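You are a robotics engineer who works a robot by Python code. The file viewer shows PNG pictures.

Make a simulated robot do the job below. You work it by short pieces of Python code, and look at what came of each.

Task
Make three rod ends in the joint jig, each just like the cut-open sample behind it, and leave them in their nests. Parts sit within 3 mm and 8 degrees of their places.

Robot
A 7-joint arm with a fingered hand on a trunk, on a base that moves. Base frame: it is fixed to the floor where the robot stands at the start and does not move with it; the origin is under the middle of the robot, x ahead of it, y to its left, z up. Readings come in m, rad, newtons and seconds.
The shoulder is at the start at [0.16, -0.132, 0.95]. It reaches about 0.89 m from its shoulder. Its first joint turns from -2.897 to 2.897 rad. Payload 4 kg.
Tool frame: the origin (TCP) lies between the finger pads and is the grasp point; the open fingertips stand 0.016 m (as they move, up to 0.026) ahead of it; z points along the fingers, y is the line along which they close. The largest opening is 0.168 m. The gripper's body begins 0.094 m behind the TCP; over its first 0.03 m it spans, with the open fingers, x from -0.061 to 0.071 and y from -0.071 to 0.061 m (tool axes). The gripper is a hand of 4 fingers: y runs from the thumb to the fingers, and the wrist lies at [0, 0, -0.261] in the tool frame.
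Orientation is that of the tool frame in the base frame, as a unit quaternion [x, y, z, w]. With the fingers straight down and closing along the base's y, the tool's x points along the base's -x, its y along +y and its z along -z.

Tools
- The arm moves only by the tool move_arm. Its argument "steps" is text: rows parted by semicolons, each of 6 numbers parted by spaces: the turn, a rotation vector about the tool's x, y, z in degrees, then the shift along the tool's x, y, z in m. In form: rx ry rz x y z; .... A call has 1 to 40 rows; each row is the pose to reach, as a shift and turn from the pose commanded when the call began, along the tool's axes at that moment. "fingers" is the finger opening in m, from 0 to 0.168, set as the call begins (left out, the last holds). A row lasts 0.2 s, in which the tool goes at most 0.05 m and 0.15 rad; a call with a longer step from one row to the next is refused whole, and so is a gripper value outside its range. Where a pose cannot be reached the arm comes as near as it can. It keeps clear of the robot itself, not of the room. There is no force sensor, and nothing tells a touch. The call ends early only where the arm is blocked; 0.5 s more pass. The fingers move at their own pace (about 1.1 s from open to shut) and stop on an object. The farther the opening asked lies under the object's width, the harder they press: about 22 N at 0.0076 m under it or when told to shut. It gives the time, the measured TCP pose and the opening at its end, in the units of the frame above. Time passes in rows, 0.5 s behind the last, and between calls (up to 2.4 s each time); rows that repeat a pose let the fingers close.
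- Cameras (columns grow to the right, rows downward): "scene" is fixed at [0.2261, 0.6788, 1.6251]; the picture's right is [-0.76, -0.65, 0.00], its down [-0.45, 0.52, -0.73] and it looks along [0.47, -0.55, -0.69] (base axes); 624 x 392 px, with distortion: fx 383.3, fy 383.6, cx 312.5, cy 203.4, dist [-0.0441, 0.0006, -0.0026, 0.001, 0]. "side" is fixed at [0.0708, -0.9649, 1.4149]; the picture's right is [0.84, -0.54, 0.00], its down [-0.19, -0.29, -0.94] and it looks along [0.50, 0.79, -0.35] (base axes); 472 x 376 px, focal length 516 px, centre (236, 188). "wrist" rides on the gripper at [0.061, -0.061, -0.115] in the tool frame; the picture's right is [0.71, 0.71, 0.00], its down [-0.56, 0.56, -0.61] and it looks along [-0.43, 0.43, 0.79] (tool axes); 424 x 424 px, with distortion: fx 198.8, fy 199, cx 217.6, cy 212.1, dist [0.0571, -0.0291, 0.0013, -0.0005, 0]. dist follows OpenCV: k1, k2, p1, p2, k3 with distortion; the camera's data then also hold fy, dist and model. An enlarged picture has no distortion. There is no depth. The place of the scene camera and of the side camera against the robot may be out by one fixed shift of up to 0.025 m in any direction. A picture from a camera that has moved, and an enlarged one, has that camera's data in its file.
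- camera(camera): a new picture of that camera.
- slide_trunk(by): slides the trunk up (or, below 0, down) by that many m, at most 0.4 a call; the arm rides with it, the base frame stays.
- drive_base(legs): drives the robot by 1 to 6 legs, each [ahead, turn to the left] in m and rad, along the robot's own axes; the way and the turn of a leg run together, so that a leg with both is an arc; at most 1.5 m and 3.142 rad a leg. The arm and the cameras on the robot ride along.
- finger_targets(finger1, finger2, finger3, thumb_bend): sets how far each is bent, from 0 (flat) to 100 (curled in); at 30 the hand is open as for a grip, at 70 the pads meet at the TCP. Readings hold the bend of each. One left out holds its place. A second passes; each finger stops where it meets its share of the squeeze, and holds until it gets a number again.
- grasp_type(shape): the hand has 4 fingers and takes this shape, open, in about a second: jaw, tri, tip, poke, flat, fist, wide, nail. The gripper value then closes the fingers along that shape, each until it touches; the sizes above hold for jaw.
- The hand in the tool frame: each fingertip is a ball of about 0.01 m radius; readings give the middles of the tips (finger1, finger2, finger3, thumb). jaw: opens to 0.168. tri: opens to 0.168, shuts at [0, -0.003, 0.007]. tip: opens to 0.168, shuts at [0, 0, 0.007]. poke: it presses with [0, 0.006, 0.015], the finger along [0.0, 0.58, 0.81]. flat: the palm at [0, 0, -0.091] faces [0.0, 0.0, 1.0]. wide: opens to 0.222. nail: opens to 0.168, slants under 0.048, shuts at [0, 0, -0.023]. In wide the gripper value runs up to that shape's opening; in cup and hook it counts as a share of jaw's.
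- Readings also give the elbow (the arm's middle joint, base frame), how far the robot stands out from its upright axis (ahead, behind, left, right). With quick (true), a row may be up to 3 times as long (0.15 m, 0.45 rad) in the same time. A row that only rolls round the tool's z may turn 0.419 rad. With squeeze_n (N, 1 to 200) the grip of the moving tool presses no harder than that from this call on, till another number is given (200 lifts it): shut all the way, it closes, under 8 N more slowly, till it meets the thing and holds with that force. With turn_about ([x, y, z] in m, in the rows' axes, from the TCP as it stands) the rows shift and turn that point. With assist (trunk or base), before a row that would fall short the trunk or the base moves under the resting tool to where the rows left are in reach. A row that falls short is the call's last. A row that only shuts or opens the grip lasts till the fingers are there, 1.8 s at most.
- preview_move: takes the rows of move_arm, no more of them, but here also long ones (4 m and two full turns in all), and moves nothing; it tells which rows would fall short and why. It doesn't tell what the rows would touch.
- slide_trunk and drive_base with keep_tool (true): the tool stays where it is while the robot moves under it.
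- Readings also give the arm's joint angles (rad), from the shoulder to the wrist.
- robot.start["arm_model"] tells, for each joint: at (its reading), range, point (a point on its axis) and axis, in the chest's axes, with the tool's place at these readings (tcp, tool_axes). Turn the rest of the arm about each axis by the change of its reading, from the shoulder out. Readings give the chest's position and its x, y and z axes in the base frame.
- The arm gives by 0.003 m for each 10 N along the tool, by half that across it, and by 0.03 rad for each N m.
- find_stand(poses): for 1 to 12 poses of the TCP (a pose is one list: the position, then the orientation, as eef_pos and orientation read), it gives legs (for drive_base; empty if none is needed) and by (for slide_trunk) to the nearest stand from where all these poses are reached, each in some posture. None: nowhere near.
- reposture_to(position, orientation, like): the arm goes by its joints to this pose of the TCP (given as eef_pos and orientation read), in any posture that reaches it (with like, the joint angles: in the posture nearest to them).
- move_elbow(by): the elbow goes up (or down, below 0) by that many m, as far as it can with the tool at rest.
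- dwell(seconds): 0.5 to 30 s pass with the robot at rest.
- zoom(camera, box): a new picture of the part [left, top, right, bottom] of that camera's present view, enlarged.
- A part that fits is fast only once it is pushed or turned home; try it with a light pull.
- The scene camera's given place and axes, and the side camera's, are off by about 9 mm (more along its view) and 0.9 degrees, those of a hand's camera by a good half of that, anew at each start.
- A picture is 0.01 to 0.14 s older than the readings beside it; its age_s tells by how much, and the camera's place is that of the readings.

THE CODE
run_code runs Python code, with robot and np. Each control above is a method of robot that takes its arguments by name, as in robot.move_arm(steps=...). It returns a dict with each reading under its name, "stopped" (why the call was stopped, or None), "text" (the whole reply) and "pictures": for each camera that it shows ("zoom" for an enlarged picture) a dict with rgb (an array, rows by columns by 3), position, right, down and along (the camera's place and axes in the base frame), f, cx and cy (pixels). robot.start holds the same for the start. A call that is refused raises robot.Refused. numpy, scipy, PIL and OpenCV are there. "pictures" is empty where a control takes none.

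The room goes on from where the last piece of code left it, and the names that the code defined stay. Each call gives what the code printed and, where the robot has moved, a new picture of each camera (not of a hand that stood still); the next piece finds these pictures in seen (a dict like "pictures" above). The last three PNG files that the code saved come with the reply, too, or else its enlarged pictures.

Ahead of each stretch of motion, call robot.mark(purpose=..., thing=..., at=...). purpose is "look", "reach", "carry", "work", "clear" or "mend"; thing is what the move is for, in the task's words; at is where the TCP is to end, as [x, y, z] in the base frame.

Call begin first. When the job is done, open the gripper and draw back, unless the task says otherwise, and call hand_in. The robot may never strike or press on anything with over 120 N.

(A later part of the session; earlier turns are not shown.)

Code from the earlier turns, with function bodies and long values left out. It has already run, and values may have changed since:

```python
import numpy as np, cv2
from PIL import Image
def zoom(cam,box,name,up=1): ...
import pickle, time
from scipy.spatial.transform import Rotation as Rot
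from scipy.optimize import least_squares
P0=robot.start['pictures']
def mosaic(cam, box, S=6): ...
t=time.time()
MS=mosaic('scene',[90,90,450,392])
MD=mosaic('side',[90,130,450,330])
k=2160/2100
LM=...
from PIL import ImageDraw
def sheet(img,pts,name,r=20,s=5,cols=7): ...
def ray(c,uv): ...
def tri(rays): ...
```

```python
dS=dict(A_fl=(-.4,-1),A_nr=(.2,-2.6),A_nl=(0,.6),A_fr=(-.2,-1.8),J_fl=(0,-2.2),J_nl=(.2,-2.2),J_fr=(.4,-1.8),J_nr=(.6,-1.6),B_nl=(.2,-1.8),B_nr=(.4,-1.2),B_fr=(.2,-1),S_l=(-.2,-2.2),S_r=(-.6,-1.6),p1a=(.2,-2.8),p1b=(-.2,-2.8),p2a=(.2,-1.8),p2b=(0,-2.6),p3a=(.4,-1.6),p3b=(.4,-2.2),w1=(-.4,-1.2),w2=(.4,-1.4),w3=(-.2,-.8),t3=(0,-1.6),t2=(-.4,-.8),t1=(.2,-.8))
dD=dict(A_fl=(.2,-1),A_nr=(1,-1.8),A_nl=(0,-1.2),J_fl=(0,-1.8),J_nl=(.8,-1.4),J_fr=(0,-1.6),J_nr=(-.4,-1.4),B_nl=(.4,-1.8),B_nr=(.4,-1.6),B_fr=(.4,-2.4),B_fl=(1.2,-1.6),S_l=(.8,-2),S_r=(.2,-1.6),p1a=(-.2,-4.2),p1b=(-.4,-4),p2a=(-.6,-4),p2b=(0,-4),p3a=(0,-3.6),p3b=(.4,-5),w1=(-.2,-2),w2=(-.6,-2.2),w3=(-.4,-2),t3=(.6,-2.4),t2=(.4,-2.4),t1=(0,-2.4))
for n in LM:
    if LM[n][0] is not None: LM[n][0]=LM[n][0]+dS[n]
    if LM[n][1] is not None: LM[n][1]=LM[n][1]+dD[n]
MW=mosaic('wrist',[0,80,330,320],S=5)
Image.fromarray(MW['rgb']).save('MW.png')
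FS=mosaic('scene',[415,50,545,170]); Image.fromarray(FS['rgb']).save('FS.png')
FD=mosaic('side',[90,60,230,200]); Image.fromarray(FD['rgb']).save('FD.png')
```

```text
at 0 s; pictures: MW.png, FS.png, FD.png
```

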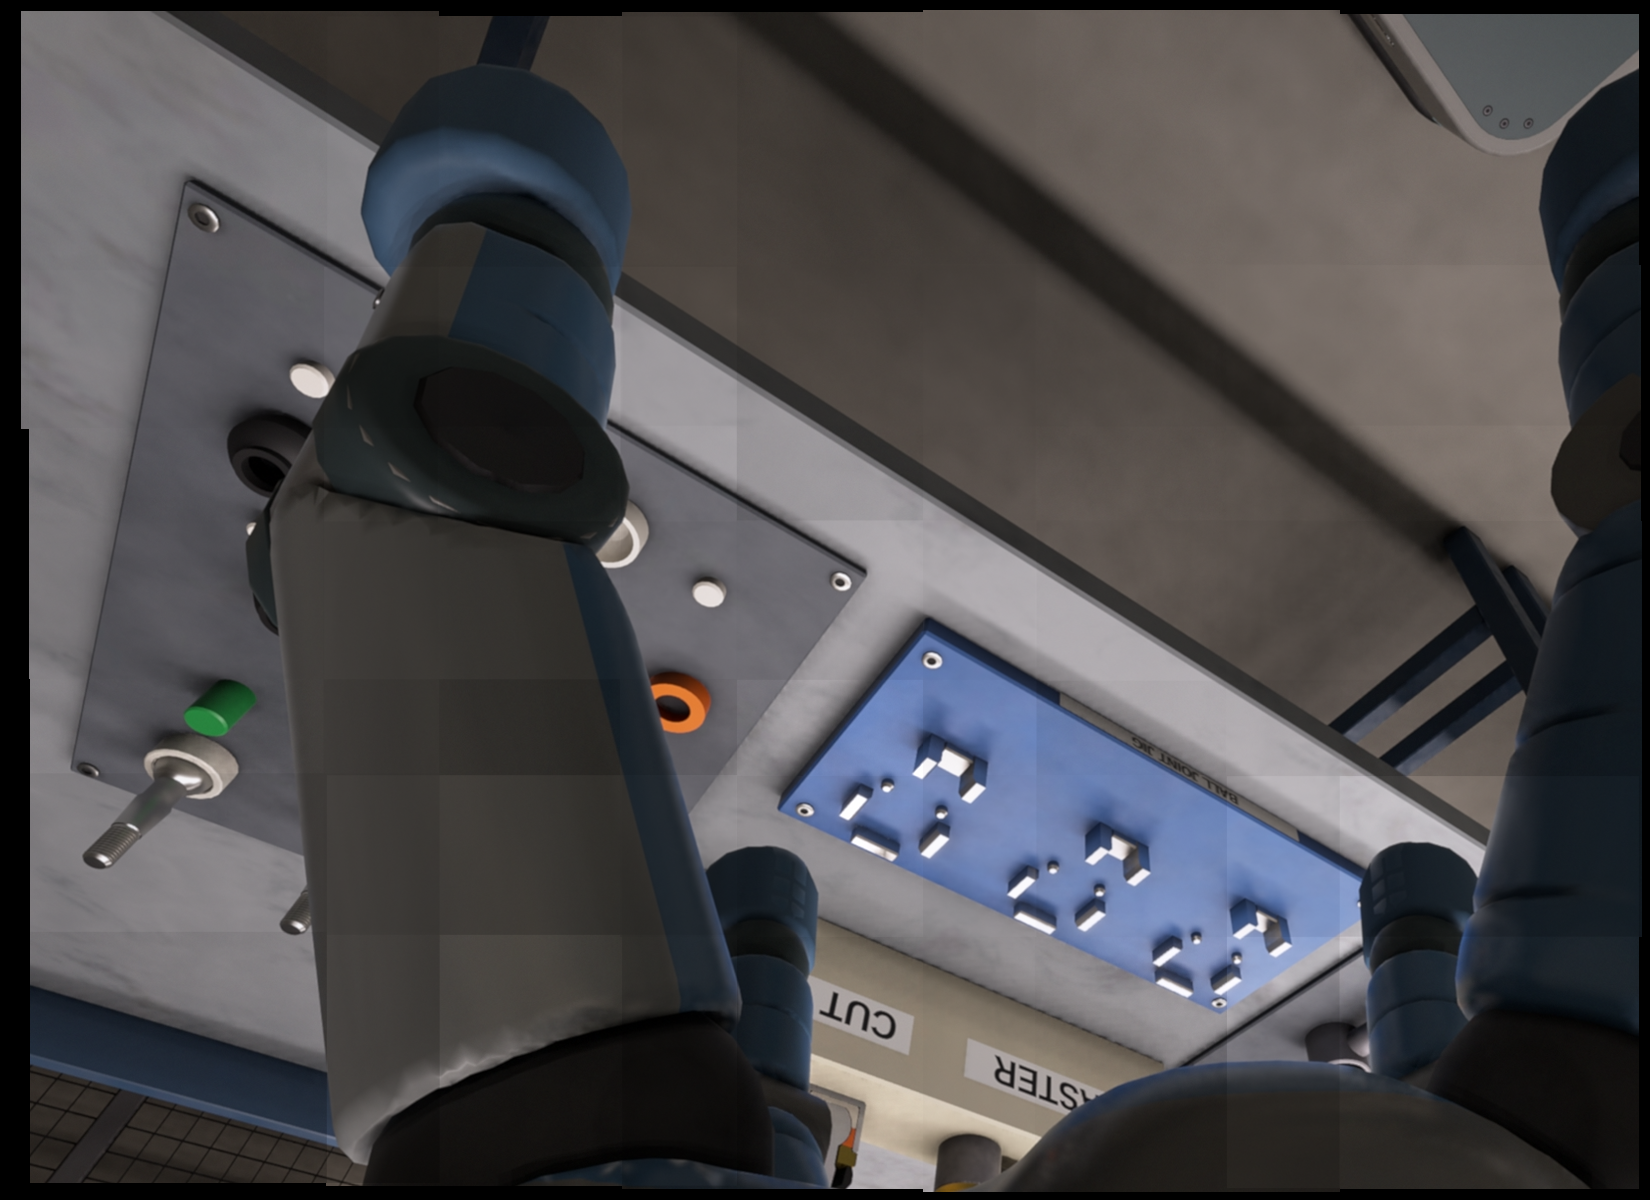

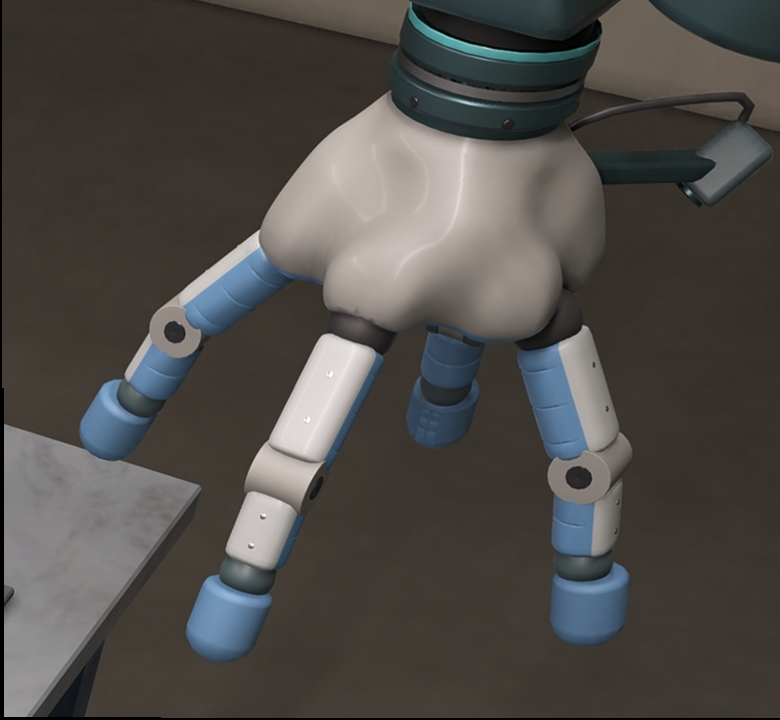

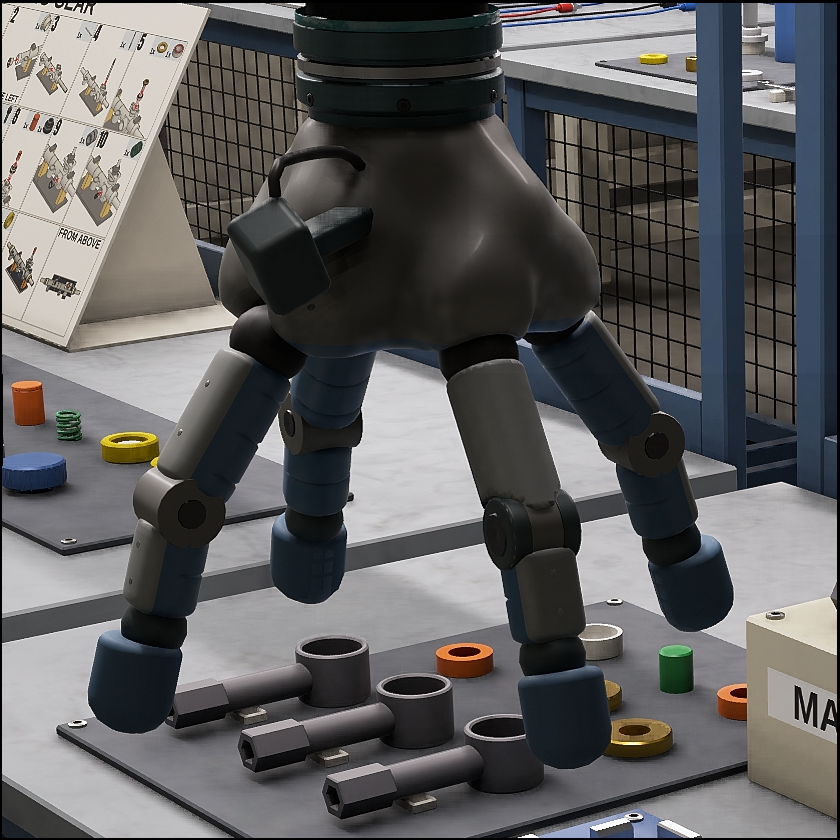

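```python
W0=dict(B_nr=(203,217),B_nl=(840,582),B_fr=(88,771),J_nr=(932,660),J_fr=(805,810),J_fl=(1218,1003),w3=(309,380),w1=(708,594),p3b=(886,787),p3a=(941,814),p2b=(1052,868),p2a=(1099,891),p1b=(1196,939),p1a=(1237,960))
sheet(MW['rgb'],W0,'a.png')
sheet(FS['rgb'],dict(f1=(589,608),f2=(221,627),f3=(108,432),th=(438,418)),'b.png',r=60,s=3,cols=4)
sheet(FD['rgb'],dict(f1=(131,692),f2=(308,570),f3=(695,594),th=(566,730)),'c.png',r=70,s=2.6 if 0 else 3,cols=4)
```

```text
at 0 s; pictures: a.png, b.png, c.png
```

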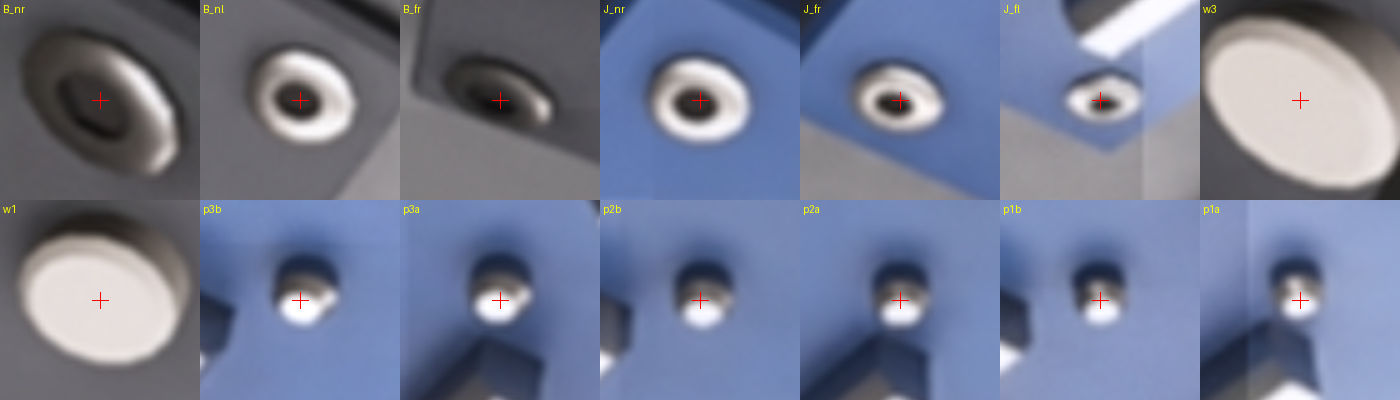

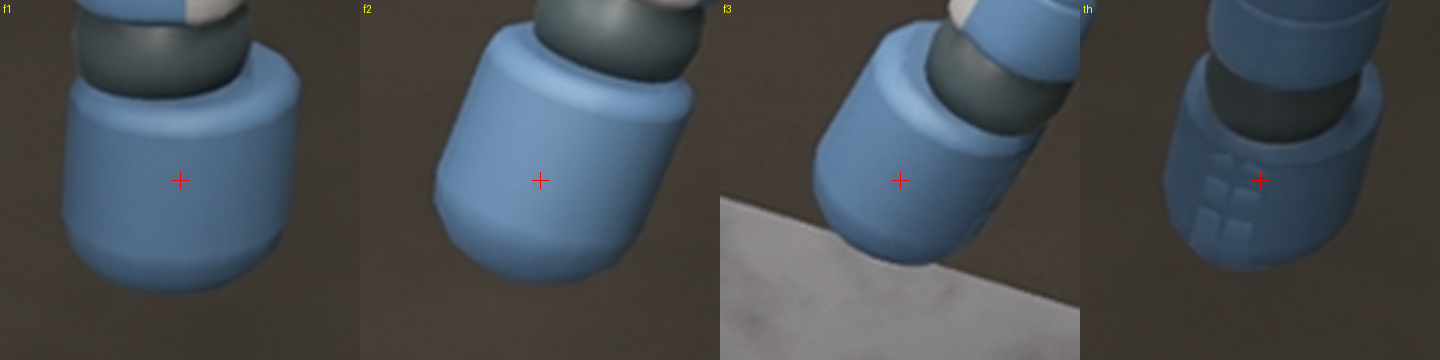

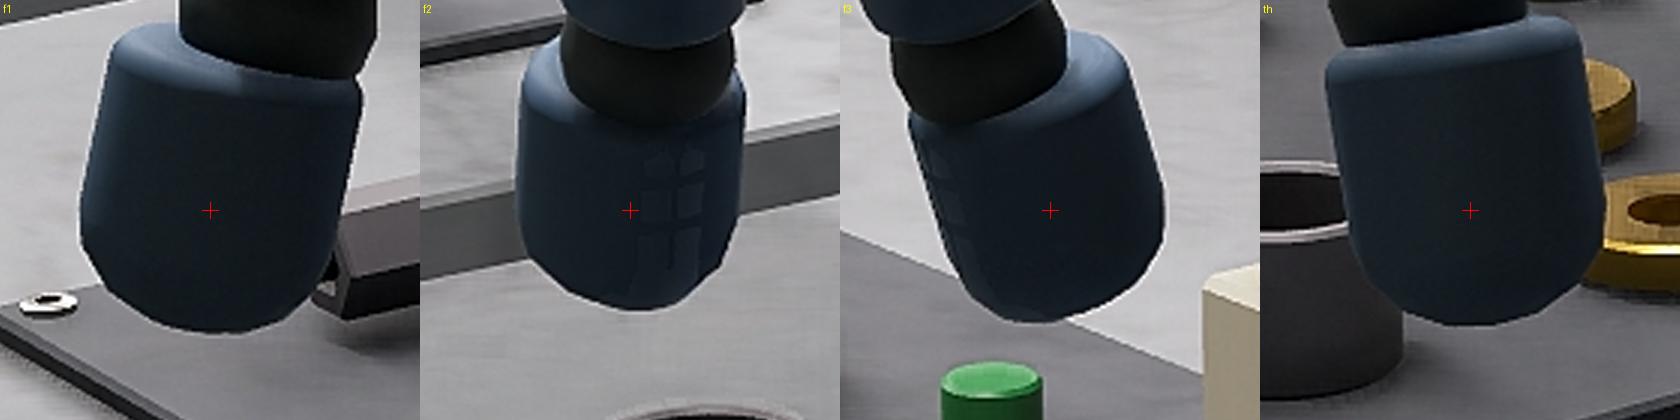

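```python
dW=dict(B_nr=(-1.4,1.2),B_nl=(-.8,.2),B_fr=(-.6,1.2),J_nr=(-.8,.8),J_fr=(-1,.8),J_fl=(.6,.6),w3=(-.2,1.4),w1=(0,1.2),p3b=(0,1.6),p3a=(-.6,1.4),p2b=(.4,2.8),p2a=(0,2.6),p1b=(.2,2.4),p1a=(0,2))
def nrm(c,uv): return np.array([(uv[0]-c['cx'])/c['f'],(uv[1]-c['cy'])/c['f']])
def camR(c):
    R=np.array([c['right'],c['down'],c['along']]).T
    return Rot.from_matrix(R).as_matrix()
# nominal hand-eye
st=robot.start
Rt0=Rot.from_quat([0,1,0,0]).as_matrix()
Rw0=camR(P0['wrist'])
print(Rt0.T@Rw0, Rt0.T@(P0['wrist']['position']-np.array(st['eef_pos'])))
HE_R=Rot.from_matrix(np.array([[.7071,.7071,0],[-.5581,.5581,-.614],[-.4341,.4341,.7893]]).T).as_matrix()
HE_t=np.array([.061,-.061,-.115])
OBS=[] # (cam or pose key, landmark, normalized uv, sigma)
POSES={'s0':(np.array([0.4346,-0.1393,1.1205]),Rt0)}
for n,(a,b) in LM.items():
    if a is not None: OBS.append(('scene',n,nrm(MS,a),.6/MS['f']))
    if b is not None: OBS.append(('side',n,nrm(MD,b),.6/MD['f']))
for n in W0: OBS.append(('s0',n,nrm(MW,np.array(W0[n])+dW[n]),.6/MW['f']))
TOBS=[] # (cam, posekey, tool point, uv, sigma)
tp=dict(f1=(.096,0,.005),f2=(0,.096,.005),f3=(-.096,0,.005),th=(0,-.096,.005))
for n,uv in dict(f1=(588,608),f2=(221,627),f3=(109,430),th=(439,416)).items(): TOBS.append(('scene','s0',np.array(tp[n]),nrm(FS,uv),5/FS['f']))
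for n,uv in dict(f1=(131,692),f2=(308,569),f3=(695,594),th=(567,728)).items(): TOBS.append(('side','s0',np.array(tp[n]),nrm(FD,uv),5/FD['f']))
def zgroup(n):
    if n[:2] in('A_','B_'): return 'tray'
    if n[:2] in('J_','S_'): return n[0]
    if n[0] in 'pwt' and n[1].isdigit(): return n[0]
    return n
LX={}
for n,(a,b) in LM.items():
    if a is not None and b is not None: LX[n]=tri([ray(MS,a),ray(MD,b)])[0]
LX['A_fr']=np.array([.93,.36,.864]);LX['B_fl']=np.array([.975,-.05,.866])
CAM0={'scene':(P0['scene']['position'],camR(P0['scene'])),'side':(P0['side']['position'],camR(P0['side']))}
CAL={}
def BA(verbose=True,pose_sig=(.0006,.002)):
    names=list(LX); groups=sorted({zgroup(n) for n in names}); pk=list(POSES)
    def unpack(x):
        i=0; cams={}
        for c in('scene','side'):
            cams[c]=(CAM0[c][0]+x[i:i+3],Rot.from_rotvec(x[i+3:i+6]).as_matrix()@CAM0[c][1]); i+=6
        he=(HE_t+x[i:i+3],Rot.from_rotvec(x[i+3:i+6]).as_matrix()@HE_R); i+=6
        tools={}
        for kx in pk:
            t=POSES[kx][0]+x[i:i+3]; R=Rot.from_rotvec(x[i+3:i+6]).as_matrix()@POSES[kx][1]; i+=6
            tools[kx]=(t,R); cams[kx]=(t+R@he[0],R@he[1])
        gz=dict(zip(groups,x[i:i+len(groups)])); i+=len(groups)
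        L={n:np.array([x[i+2*j],x[i+2*j+1],gz[zgroup(n)]]) for j,n in enumerate(names)}
        return cams,he,tools,L
    def res(x):
        cams,he,tools,L=unpack(x); r=[]
        for c,n,uv,s in OBS:
            q=cams[c][1].T@(L[n]-cams[c][0]); r+=list((q[:2]/q[2]-uv)/s)
        for c,kx,p,uv,s in TOBS:
            q=cams[c][1].T@(tools[kx][0]+tools[kx][1]@p-cams[c][0]); r+=list((q[:2]/q[2]-uv)/s)
        for i in(0,6): r+=list(x[i:i+3]/.014)+list(x[i+3:i+6]/.01)
        r+=list(x[12:15]/.003)+list(x[15:18]/.005)
        for j in range(len(pk)): r+=list(x[18+6*j:21+6*j]/pose_sig[0])+list(x[21+6*j:24+6*j]/pose_sig[1])
        return np.array(r)
    x0=np.concatenate([np.zeros(18+6*len(pk)),[np.mean([LX[n][2] for n in names if zgroup(n)==g]) for g in groups],np.concatenate([LX[n][:2] for n in names])])
    s=least_squares(res,x0,x_scale=1e-3,loss='soft_l1',f_scale=2.5)
    cams,he,tools,L=unpack(s.x); LX.update(L); CAL.update(cams=cams,he=he,tools=tools)
    r=res(s.x); cov=np.linalg.inv(s.jac.T@s.jac); sd=np.sqrt(np.diag(cov))
    if verbose:
        np.set_printoptions(precision=4,suppress=True,linewidth=150)
        print('rms',np.sqrt(np.mean(r[:2*len(OBS)]**2)))
        print('scene',s.x[:6],'side',s.x[6:12],'\nhe',s.x[12:18],sd[12:18])
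        for j,kx in enumerate(pk): print(kx,s.x[18+6*j:24+6*j])
        print('sd lm',sd[-2*len(names):][8:10], sd[18+6*len(pk)])
        for i,o in enumerate(OBS):
            if np.hypot(*r[2*i:2*i+2])>3: print('big',o[0],o[1],r[2*i:2*i+2])
        print('tips',r[2*len(OBS):2*len(OBS)+2*len(TOBS)].round(1))
    return s
s=BA()
for n in LX: print(n,LX[n])
```

```text
[[ 7.07141862e-01 -5.58127803e-01 -4.34101074e-01]
 [ 7.07071696e-01  5.58134387e-01  4.34206888e-01]
 [-5.61997761e-05 -6.13986450e-01  7.89316562e-01]] [ 0.0607 -0.0599 -0.1145]
rms 0.4651233139194945
scene [-0.0062 -0.0182 -0.0149  0.0036  0.0008  0.0102] side [-0.0111 -0.0197 -0.0033 -0.0008 -0.0053 -0.0018] 
he [ 0.006  -0.0048 -0.0081 -0.0051  0.0023  0.0026] [0.0009 0.0014 0.0013 0.0021 0.0023 0.0037]
s0 [ 0.      0.0001  0.      0.0007  0.0005 -0.0004]
sd lm [0.0021 0.0031] 0.0019442310650882144
tips [ 0.6  1.   0.6  0.3  0.6 -0.5  0.5 -0.2 -0.3  0.1 -0.1 -0.9  0.8 -0.2  0.7  0.1]
A_fl [0.8931 0.6164 0.8558]
A_nr [0.5761 0.3104 0.8558]
A_nl [0.543  0.5711 0.8558]
J_fl [0.7216 0.2725 0.8637]
J_nl [0.5913 0.2558 0.8637]
J_fr [ 0.7602 -0.0315  0.8637]
J_nr [ 0.6301 -0.0483  0.8637]
B_nl [ 0.6292 -0.105   0.8558]
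B_nr [ 0.6626 -0.3653  0.8558]
B_fr [ 1.0125 -0.3199  0.8558]
S_l [0.8256 0.3113 0.9401]
S_r [ 0.8707 -0.0424  0.9401]
p1a [0.68   0.2412 0.8666]
p1b [0.6843 0.2073 0.8666]
p2a [0.6939 0.1317 0.8666]
p2b [0.6982 0.098  0.8666]
p3a [0.708  0.0226 0.8666]
p3b [ 0.7123 -0.0113  0.8666]
w1 [ 0.6759 -0.1451  0.8595]
w2 [ 0.6867 -0.2296  0.8595]
w3 [ 0.6974 -0.314   0.8595]
t3 [ 0.7819 -0.3031  0.8636]
t2 [ 0.7712 -0.2187  0.8636]
t1 [ 0.7605 -0.1344  0.8636]
A_fr [0.9266 0.3554 0.8558]
B_fl [ 0.9793 -0.0588  0.8558]
at 0 s; pictures: none, as the robot has not moved
```

```python
def cam_of(M,key):
    t,R=CAL['cams'][key]
    return dict(M,position=t,right=R[:,0],down=R[:,1],along=R[:,2])
def proj(c,X):
    X=np.asarray(X,float); d=X-c['position']
    z=d@c['along']
    return np.stack([c['cx']+c['f']*(d@c['right'])/z, c['cy']+c['f']*(d@c['down'])/z],-1)
def onz(c,uv,z):
    o,d=ray(c,uv); return o+d*(z-o[2])/d[2]
def rectify(c,O,e1,e2,r1,r2,res=0.0001):
    a=np.arange(r1[0],r1[1],res); b=np.arange(r2[1],r2[0],-res)
    X=O+a[None,:,None]*e1+b[:,None,None]*e2
    uv=proj(c,X).astype(np.float32)
    return cv2.remap(c['rgb'],uv[...,0],uv[...,1],cv2.INTER_CUBIC)
def grid(img,r1,r2,res,step=0.005,col=(0,255,255)):
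    im=Image.fromarray(img).convert('RGBA'); ov=Image.new('RGBA',im.size,(0,0,0,0)); d=ImageDraw.Draw(ov)
    for a in np.arange(np.ceil(r1[0]/step)*step,r1[1],step):
        x=(a-r1[0])/res; d.line([x,0,x,im.height],fill=col+(70,)); d.text((x+2,2),'%g'%round(a*1000,1),fill=col+(255,))
    for b in np.arange(np.ceil(r2[0]/step)*step,r2[1],step):
        y=(r2[1]-b)/res; d.line([0,y,im.width,y],fill=col+(70,)); d.text((2,y+1),'%g'%round(b*1000,1),fill=col+(255,))
    return np.array(Image.alpha_composite(im,ov).convert('RGB'))
cS=cam_of(MS,'scene'); cD=cam_of(MD,'side')
ang=np.arctan2(*( (LX['J_fr']-LX['J_fl']+LX['J_nr']-LX['J_nl'])[:2]*[1,-1]))
U=np.array([np.cos(ang),np.sin(ang),0]);V=np.array([-np.sin(ang),np.cos(ang),0]);Z=np.array([0,0,1.])
print(np.degrees(ang))
a=tri([ray(cS,np.array([1046,463])*k),ray(cD,(1077,297))]);b=tri([ray(cS,np.array([1097,423])*k),ray(cD,(1140,317))]);print(a,b)
O=(a[0]+b[0])/2; e1=(b[0]-a[0]); e1[2]=0; print(np.linalg.norm(e1), np.degrees(np.arctan2(e1[0],-e1[1])))
r1=(-.03,.03);r2=(-.005,.092)
ims=[grid(rectify(c,O,-V,Z,r1,r2,.00008),r1,r2,.00008) for c in(cS,cD)]
Image.fromarray(np.hstack(ims)).save('a.png')
```

```text
7.250658454295798
(array([0.8661, 0.1053, 0.9386]), [np.float64(0.0007823778544806608), np.float64(0.0007823778544805297)]) (array([0.8716, 0.0658, 0.9386]), [np.float64(0.0005874772891642576), np.float64(0.0005874772891639306)])
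0.03985196053982578 7.9667742424644725
at 0 s; pictures: a.png
```

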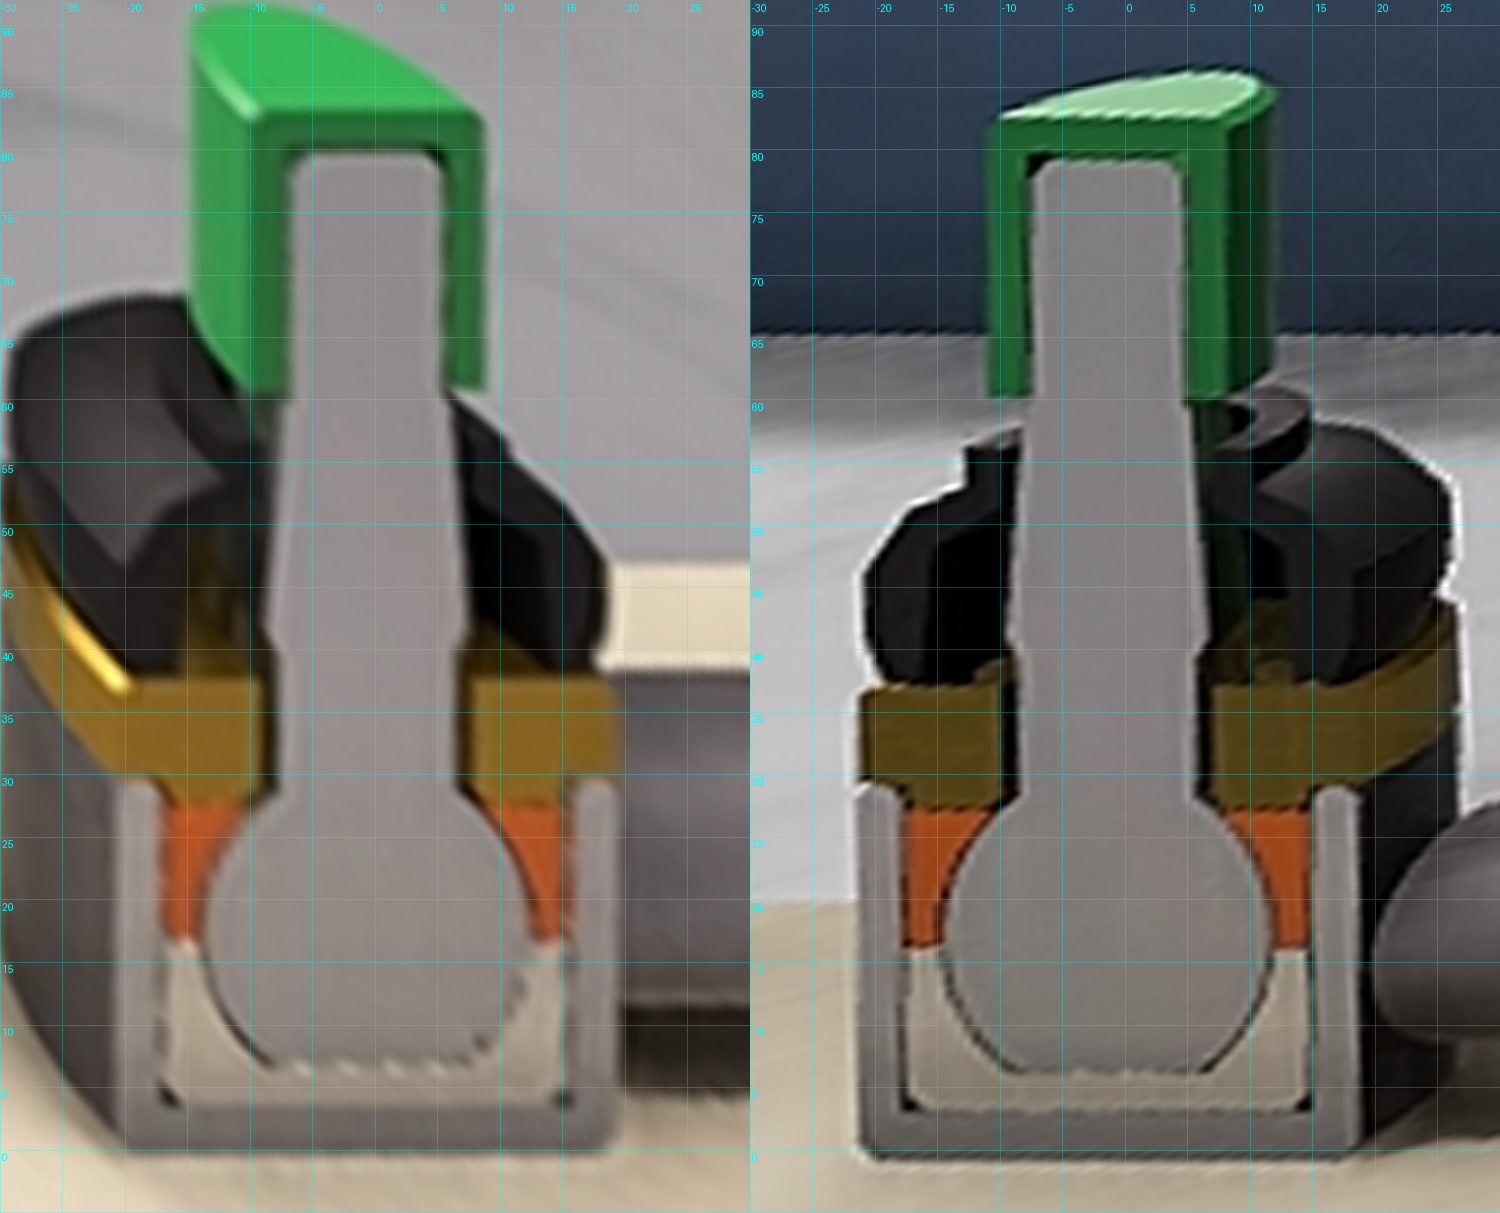

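```python
ZT=LX['A_nr'][2]-.002; ZJ=LX['J_nr'][2]-.002
# part: (scene disp px of top centre, top height, radii of the top face edges)
G=dict(seat=(.013,[.016,.0133]),ring=(.011,[.016,.009]),cover=(.010,[.0192,.0085]),cap=(.0225,[.0087]),boot=(.019,[.0112,.0077]),hous=(.030,[.0195,.017]),stud=(.075,[.0045]))
PX=dict(seatA=(323,1156),seatB=(1585,386),seatC=(1711,449),ringA=(574,930),ringB=(406,1296),ringC=(1524,465),coverA=(726,1002),coverB=(567,1101),coverC=(1412,405),
capA=(476,1007),capB=(1329,345),capC=(1478,219),bootA=(1409,297),bootB=(1590,281),bootC=(1726,303),housA=(864,1065),housB=(711,1220),housC=(538,1395),studA=(1238,242),studB=(1322,175),studC=(1401,112))
PP={n:onz(cS,np.array(v)*k,ZT+G[n[:-1]][0]) for n,v in PX.items()}
def topview(c,X,r=.03,res=.0002): return rectify(c,X,-V,U,(-r,r),(-r,r),res)
def tops(items,cams,name,r=.03,res=.0003,cols=7):
    tiles=[]
    for n,(X,radii) in items.items():
        col=[]
        for c in cams:
            im=topview(c,X,r,res).copy(); w=im.shape[0]
            for rr in radii:
                for a in np.arange(0,360,20): cv2.circle(im,(int(round((r+rr*np.cos(np.radians(a)))/res*16)),int(round((r+rr*np.sin(np.radians(a)))/res*16))),12,(0,255,255),-1,cv2.LINE_AA,4)
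            cv2.putText(im,n,(2,12),0,.45,(255,255,0),1); col.append(im)
        tiles.append(np.vstack(col))
    while len(tiles)%cols: tiles.append(np.zeros_like(tiles[0]))
    Image.fromarray(np.vstack([np.hstack(tiles[i:i+cols]) for i in range(0,len(tiles),cols)])).save(name)
tops({n:(PP[n],G[n[:-1]][1]) for n in PP},[cS,cD],'a.png',r=.025,res=.0002,cols=7)
for n in PP: print(n,PP[n])
```

```text
seatA [0.838  0.535  0.8668]
seatB [ 0.76   -0.1984  0.8668]
seatC [ 0.676  -0.1968  0.8668]
ringA [0.8606 0.4014 0.8648]
ringB [0.7612 0.5479 0.8648]
ringC [ 0.7448 -0.1223  0.8648]
coverA [0.7812 0.3826 0.8638]
coverB [0.7898 0.4559 0.8638]
coverC [ 0.8238 -0.1252  0.8638]
capA [0.8471 0.4562 0.8763]
capB [ 0.8836 -0.1247  0.8763]
capC [ 0.8999 -0.2815  0.8763]
bootA [ 0.8826 -0.1946  0.8728]
bootB [ 0.8133 -0.2764  0.8728]
bootC [ 0.7412 -0.3094  0.8728]
housA [0.7    0.3738 0.8838]
housB [0.6892 0.458  0.8838]
housC [0.6785 0.5422 0.8838]
studA [ 0.9368 -0.1091  0.9288]
studB [ 0.9471 -0.1921  0.9288]
studC [ 0.9575 -0.2765  0.9288]
at 0 s; pictures: a.png
```

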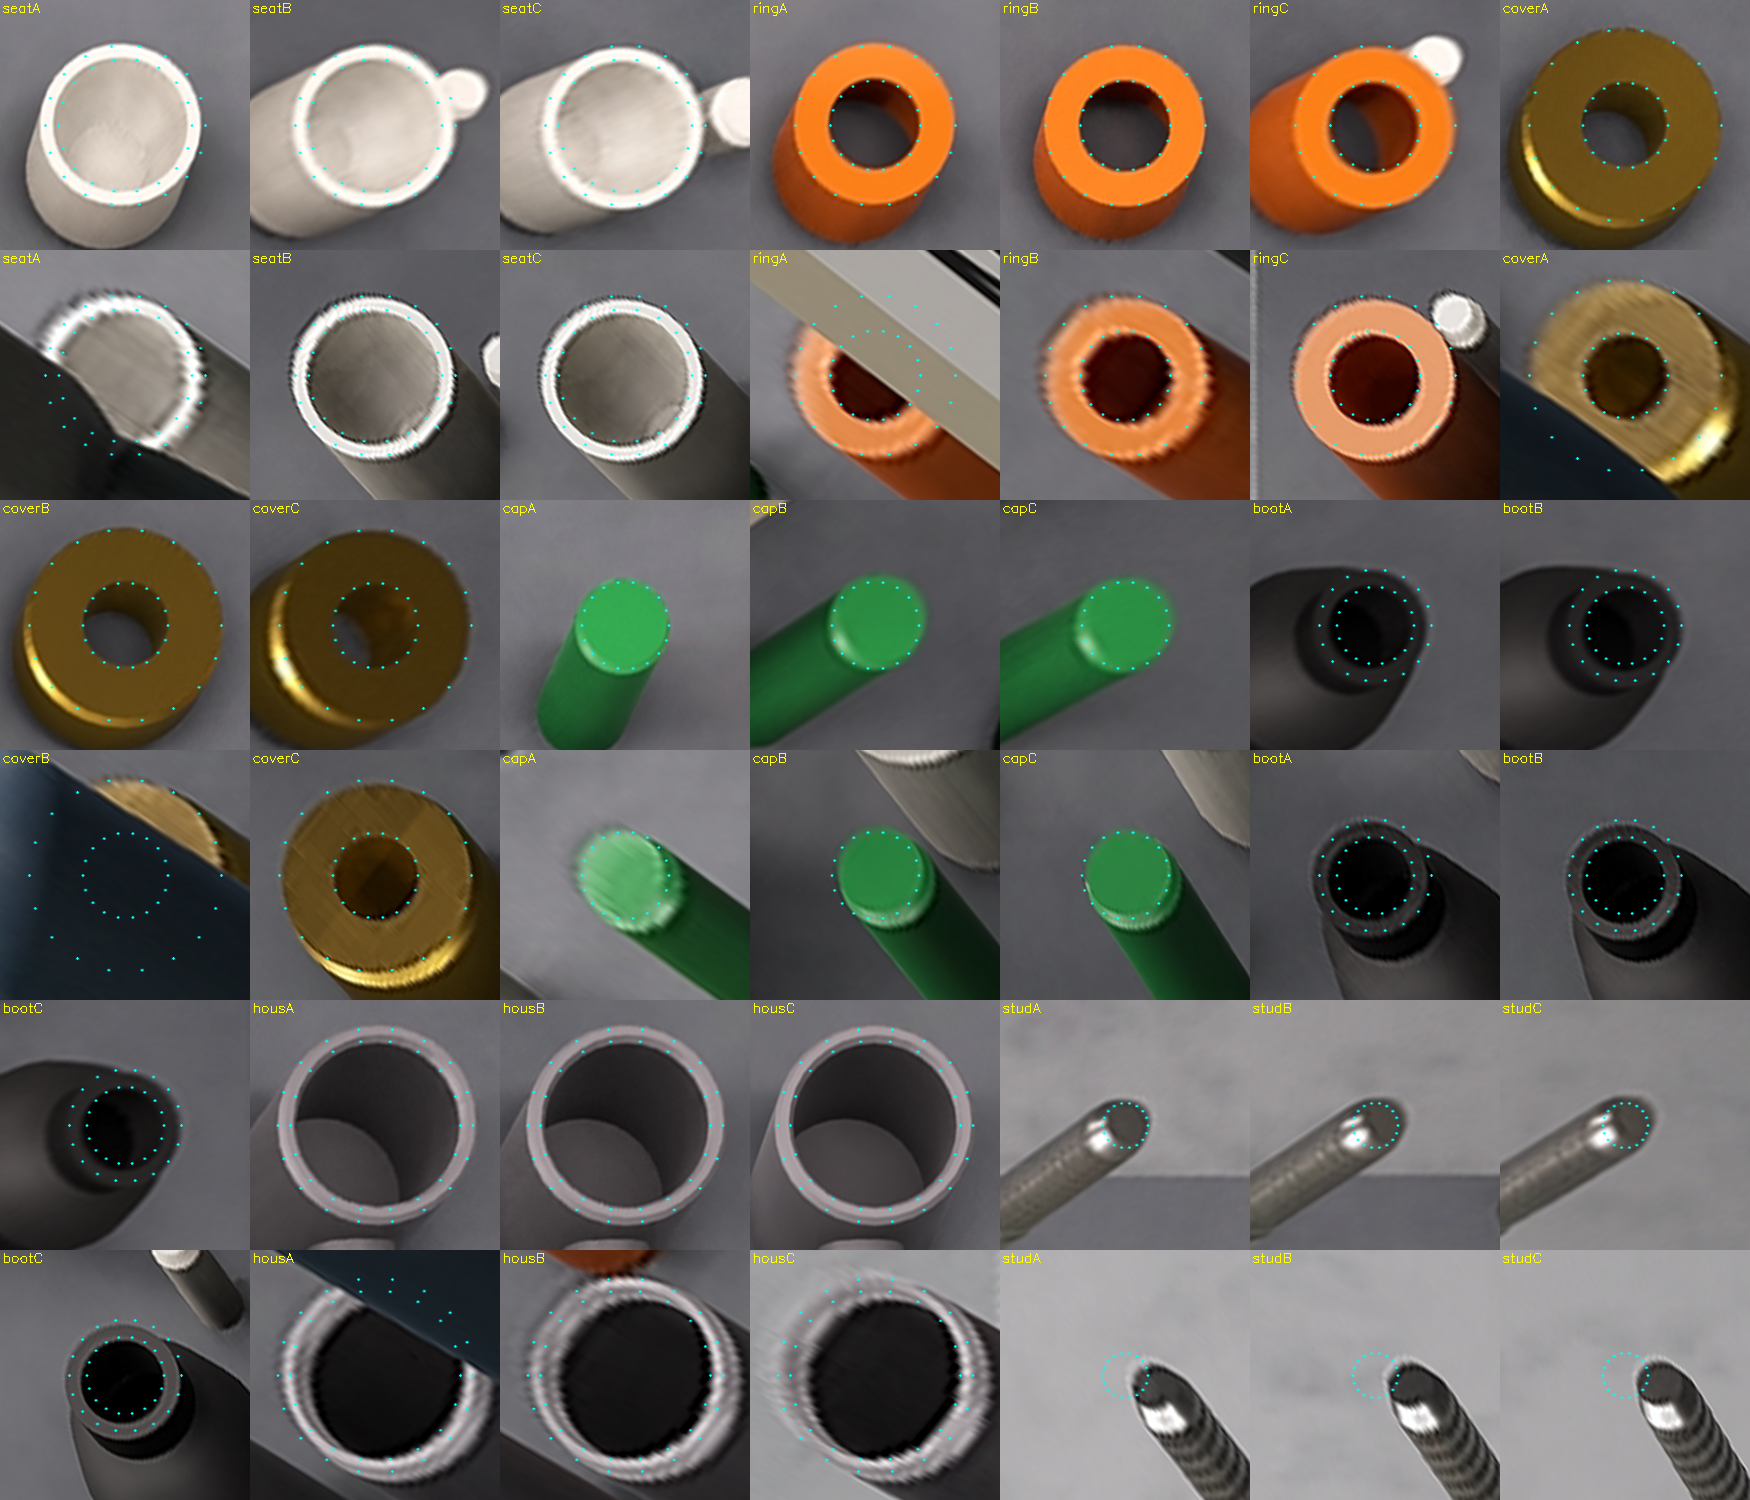

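```python
for n in('studA','studB','studC'): PP[n]=onz(cS,np.array(PX[n])*k,ZT+.0725)
def Ryaw(deg): return Rot.from_euler('z',deg,degrees=True).as_matrix()@Rt0
def quat(R): return Rot.from_matrix(R).as_quat().tolist()
A0=np.degrees(ang)
ZTab=ZT-.004
for uv in [(958,1755),(1650,835),(2088,240)]: print('edge',onz(cS,np.array(uv)*k,ZTab), onz(cS,np.array(uv)*k,ZTab)@U)
for uv in [(10,358),(1320,1190)]: print('edge side',onz(cD,uv,ZTab),onz(cD,uv,ZTab)@U)
for uv in [(764,765),(1274,322),(647,701),(1168,285)]: x=onz(cS,np.array(uv)*k,LX['S_l'][2]-.002);print('block',x,x@U,x@V)
for n in PP: print(n,round(PP[n]@U,4),round(PP[n]@V,4))
for n in LX: print(n,round(LX[n]@U,4),round(LX[n]@V,4))
poses=[list(PP[n][:2])+[z]+quat(Ryaw(A0)) for n,z in [('seatA',.875),('ringB',.875),('housC',.89),('studC',.92),('studC',1.0),('bootC',.88),('seatC',.875),('seatA',.98)]]
print(robot.find_stand(poses=[[float(a) for a in p] for p in poses])['text'])
zoom('scene',[380,100,624,392],'a.png',2); zoom('side',[0,0,300,376],'b.png',2);
```

```text
edge [0.4899 0.5216 0.8498] 0.5518404488222011
edge [0.5496 0.0405 0.8498] 0.5503300858453235
edge [ 0.6268 -0.5424  0.8498] 0.553362559608842
edge side [0.4896 0.5208 0.8498] 0.551422618936504
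edge side [ 0.5988 -0.3916  0.8498] 0.5446397902015232
block [0.8117 0.322  0.9381] 0.8458470282423135 0.2169413891880786
block [ 0.8625 -0.0553  0.9381] 0.8486140648613084 -0.16369354339055803
block [0.8794 0.3306 0.9381] 0.9141340134447519 0.2169605647583789
block [ 0.9274 -0.0438  0.9381] 0.914413571037846 -0.1604760201812004
seatA 0.8988 0.425
seatB 0.7289 -0.2927
seatC 0.6458 -0.2806
ringA 0.9044 0.2896
ringB 0.8243 0.4475
ringC 0.7234 -0.2153
coverA 0.8232 0.2809
coverB 0.841 0.3526
coverC 0.8014 -0.2282
capA 0.8979 0.3456
capB 0.8608 -0.2352
capC 0.8571 -0.3928
bootA 0.851 -0.3044
bootB 0.7719 -0.3768
bootC 0.6962 -0.4004
housA 0.7416 0.2825
housB 0.7415 0.3674
housC 0.7415 0.4523
studA 0.9178 -0.2296
studB 0.9175 -0.3135
studC 0.9172 -0.3989
A_fl 0.9637 0.4987
A_nr 0.6107 0.2353
A_nl 0.6107 0.498
J_fl 0.7502 0.1793
J_nl 0.6188 0.1792
J_fr 0.7502 -0.1272
J_nr 0.6189 -0.1274
B_nl 0.6109 -0.1836
B_nr 0.6112 -0.446
B_fr 0.964 -0.4451
S_l 0.8583 0.2046
S_r 0.8584 -0.152
p1a 0.705 0.1535
p1b 0.705 0.1193
p2a 0.705 0.0431
p2b 0.705 0.0091
p3a 0.7052 -0.067
p3b 0.7052 -0.1011
w1 0.6522 -0.2292
w2 0.6522 -0.3144
w3 0.6522 -0.3995
t3 0.7374 -0.3994
t2 0.7374 -0.3143
t1 0.7374 -0.2293
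A_fr 0.9641 0.2356
B_fl 0.964 -0.1819
legs: None
by: None
a.png (388, 624, 3) {'f': 489.8, 'cx': 187.1, 'cy': 135.0}
b.png (376, 472, 3) {'f': 516.5, 'cx': 236.0, 'cy': 188.0}
at 0 s; pictures: scene, wrist, side, a.png, b.png
```

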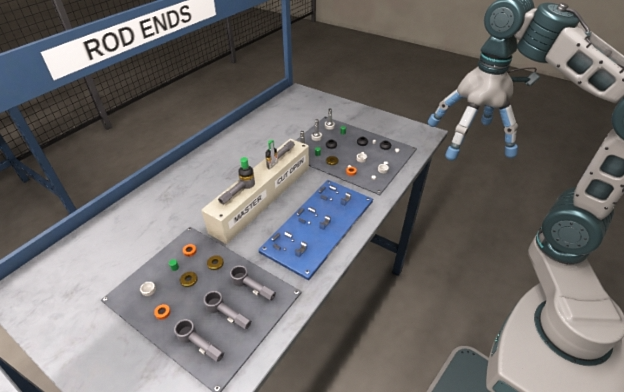

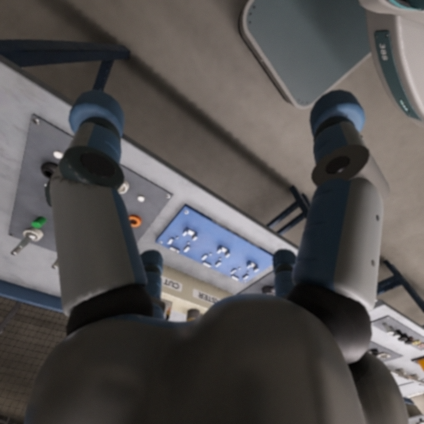

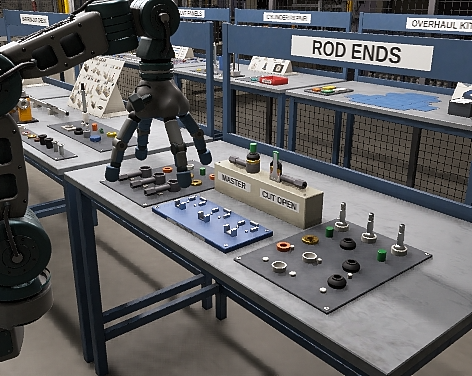

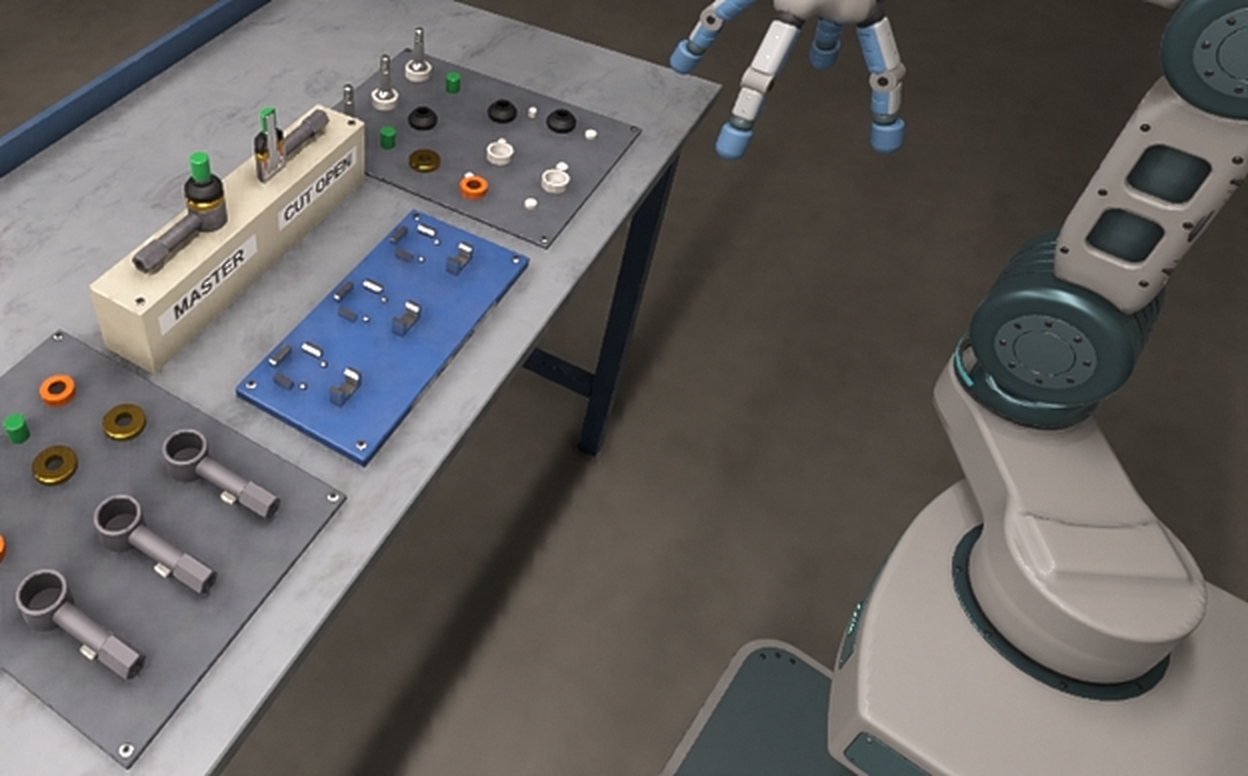

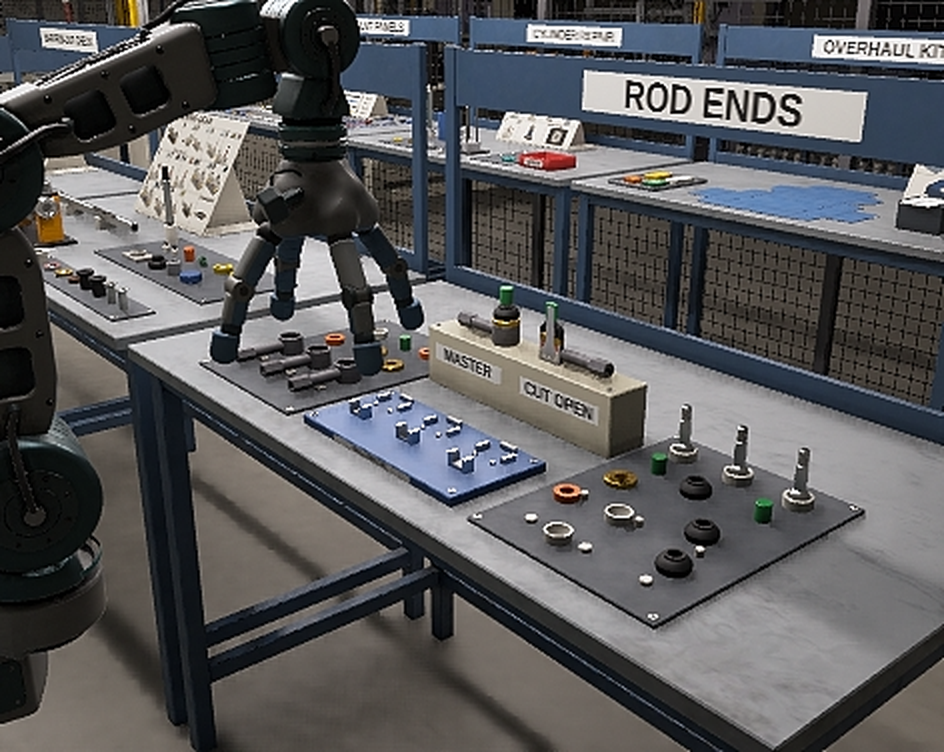

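```python
AM=robot.start['arm_model']
q0=np.array(AM['at']); JP=np.array(AM['point']); JA=np.array(AM['axis']); JA/=np.linalg.norm(JA,axis=1)[:,None]; JR=np.array(AM['range'])
def fk(q):
    R=np.eye(3);t=np.zeros(3);pts=[]
    for i in range(7):
        pts.append(R@JP[i]+t)
        Ri=Rot.from_rotvec(JA[i]*(q[i]-q0[i])).as_matrix()
        t=t+R@(JP[i]-Ri@JP[i]);R=R@Ri
    return R@np.array(AM['tcp'])+t, R@np.array(AM['tool_axes']).T, np.array(pts)
for q4 in (0.035,.2,.3,.4,.5,.6,.8):
    q=q0.copy();q[3]=q4; p=fk(q)[2]; print(q4,np.linalg.norm(p[5]-p[2]))
def fs(lst):
    r=robot.find_stand(poses=[[float(a) for a in list(PP[n][:2])+[z]+quat(Ryaw(A0+y))] for n,z,y in lst]); print(lst,r['text'].replace('\n',' '))
fs([('seatA',.875,0)]);fs([('studC',.91,0)]);fs([('seatA',.875,0),('studC',.91,0)]);fs([('capA',.875,0),('studB',.91,0)]);fs([('seatA',.875,0),('studB',.91,0)]);fs([('capA',.875,0),('studC',.91,0)])
RS=mosaic('scene',[420,220,624,392],S=4); Image.fromarray(RS['rgb']).save('a.png')
RW=mosaic('wrist',[230,0,424,140],S=4); Image.fromarray(RW['rgb']).save('b.png')
RD=mosaic('side',[0,200,200,376],S=4); Image.fromarray(RD['rgb']).save('c.png')
```

```text
0.035 0.5498142541970448
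0.2 0.5530860997244031
0.3 0.5532417794602962
0.4 0.5520172354143351
0.5 0.5494155456293432
0.6 0.5454432502898261
0.8 0.5334302146153425
[('seatA', 0.875, 0)] legs: [[0.0, 0.785], [0.4243, 0.0], [0.0, -0.524]] by: 0.0
[('studC', 0.91, 0)] legs: [[0.0, -0.675], [0.4802, 0.0], [0.0, 0.937]] by: 0.0
[('seatA', 0.875, 0), ('studC', 0.91, 0)] legs: None by: None
[('capA', 0.875, 0), ('studB', 0.91, 0)] legs: [[0.0, 0.244], [0.3092, 0.0], [0.0, 0.279]] by: 0.0
[('seatA', 0.875, 0), ('studB', 0.91, 0)] legs: [[0.0, 0.405], [0.5712, 0.0], [0.0, -0.143]] by: -0.2
[('capA', 0.875, 0), ('studC', 0.91, 0)] legs: [[0.0, 0.278], [0.546, 0.0], [0.0, -0.016]] by: -0.2
at 0 s; pictures: scene, wrist, side, a.png, b.png, c.png
```

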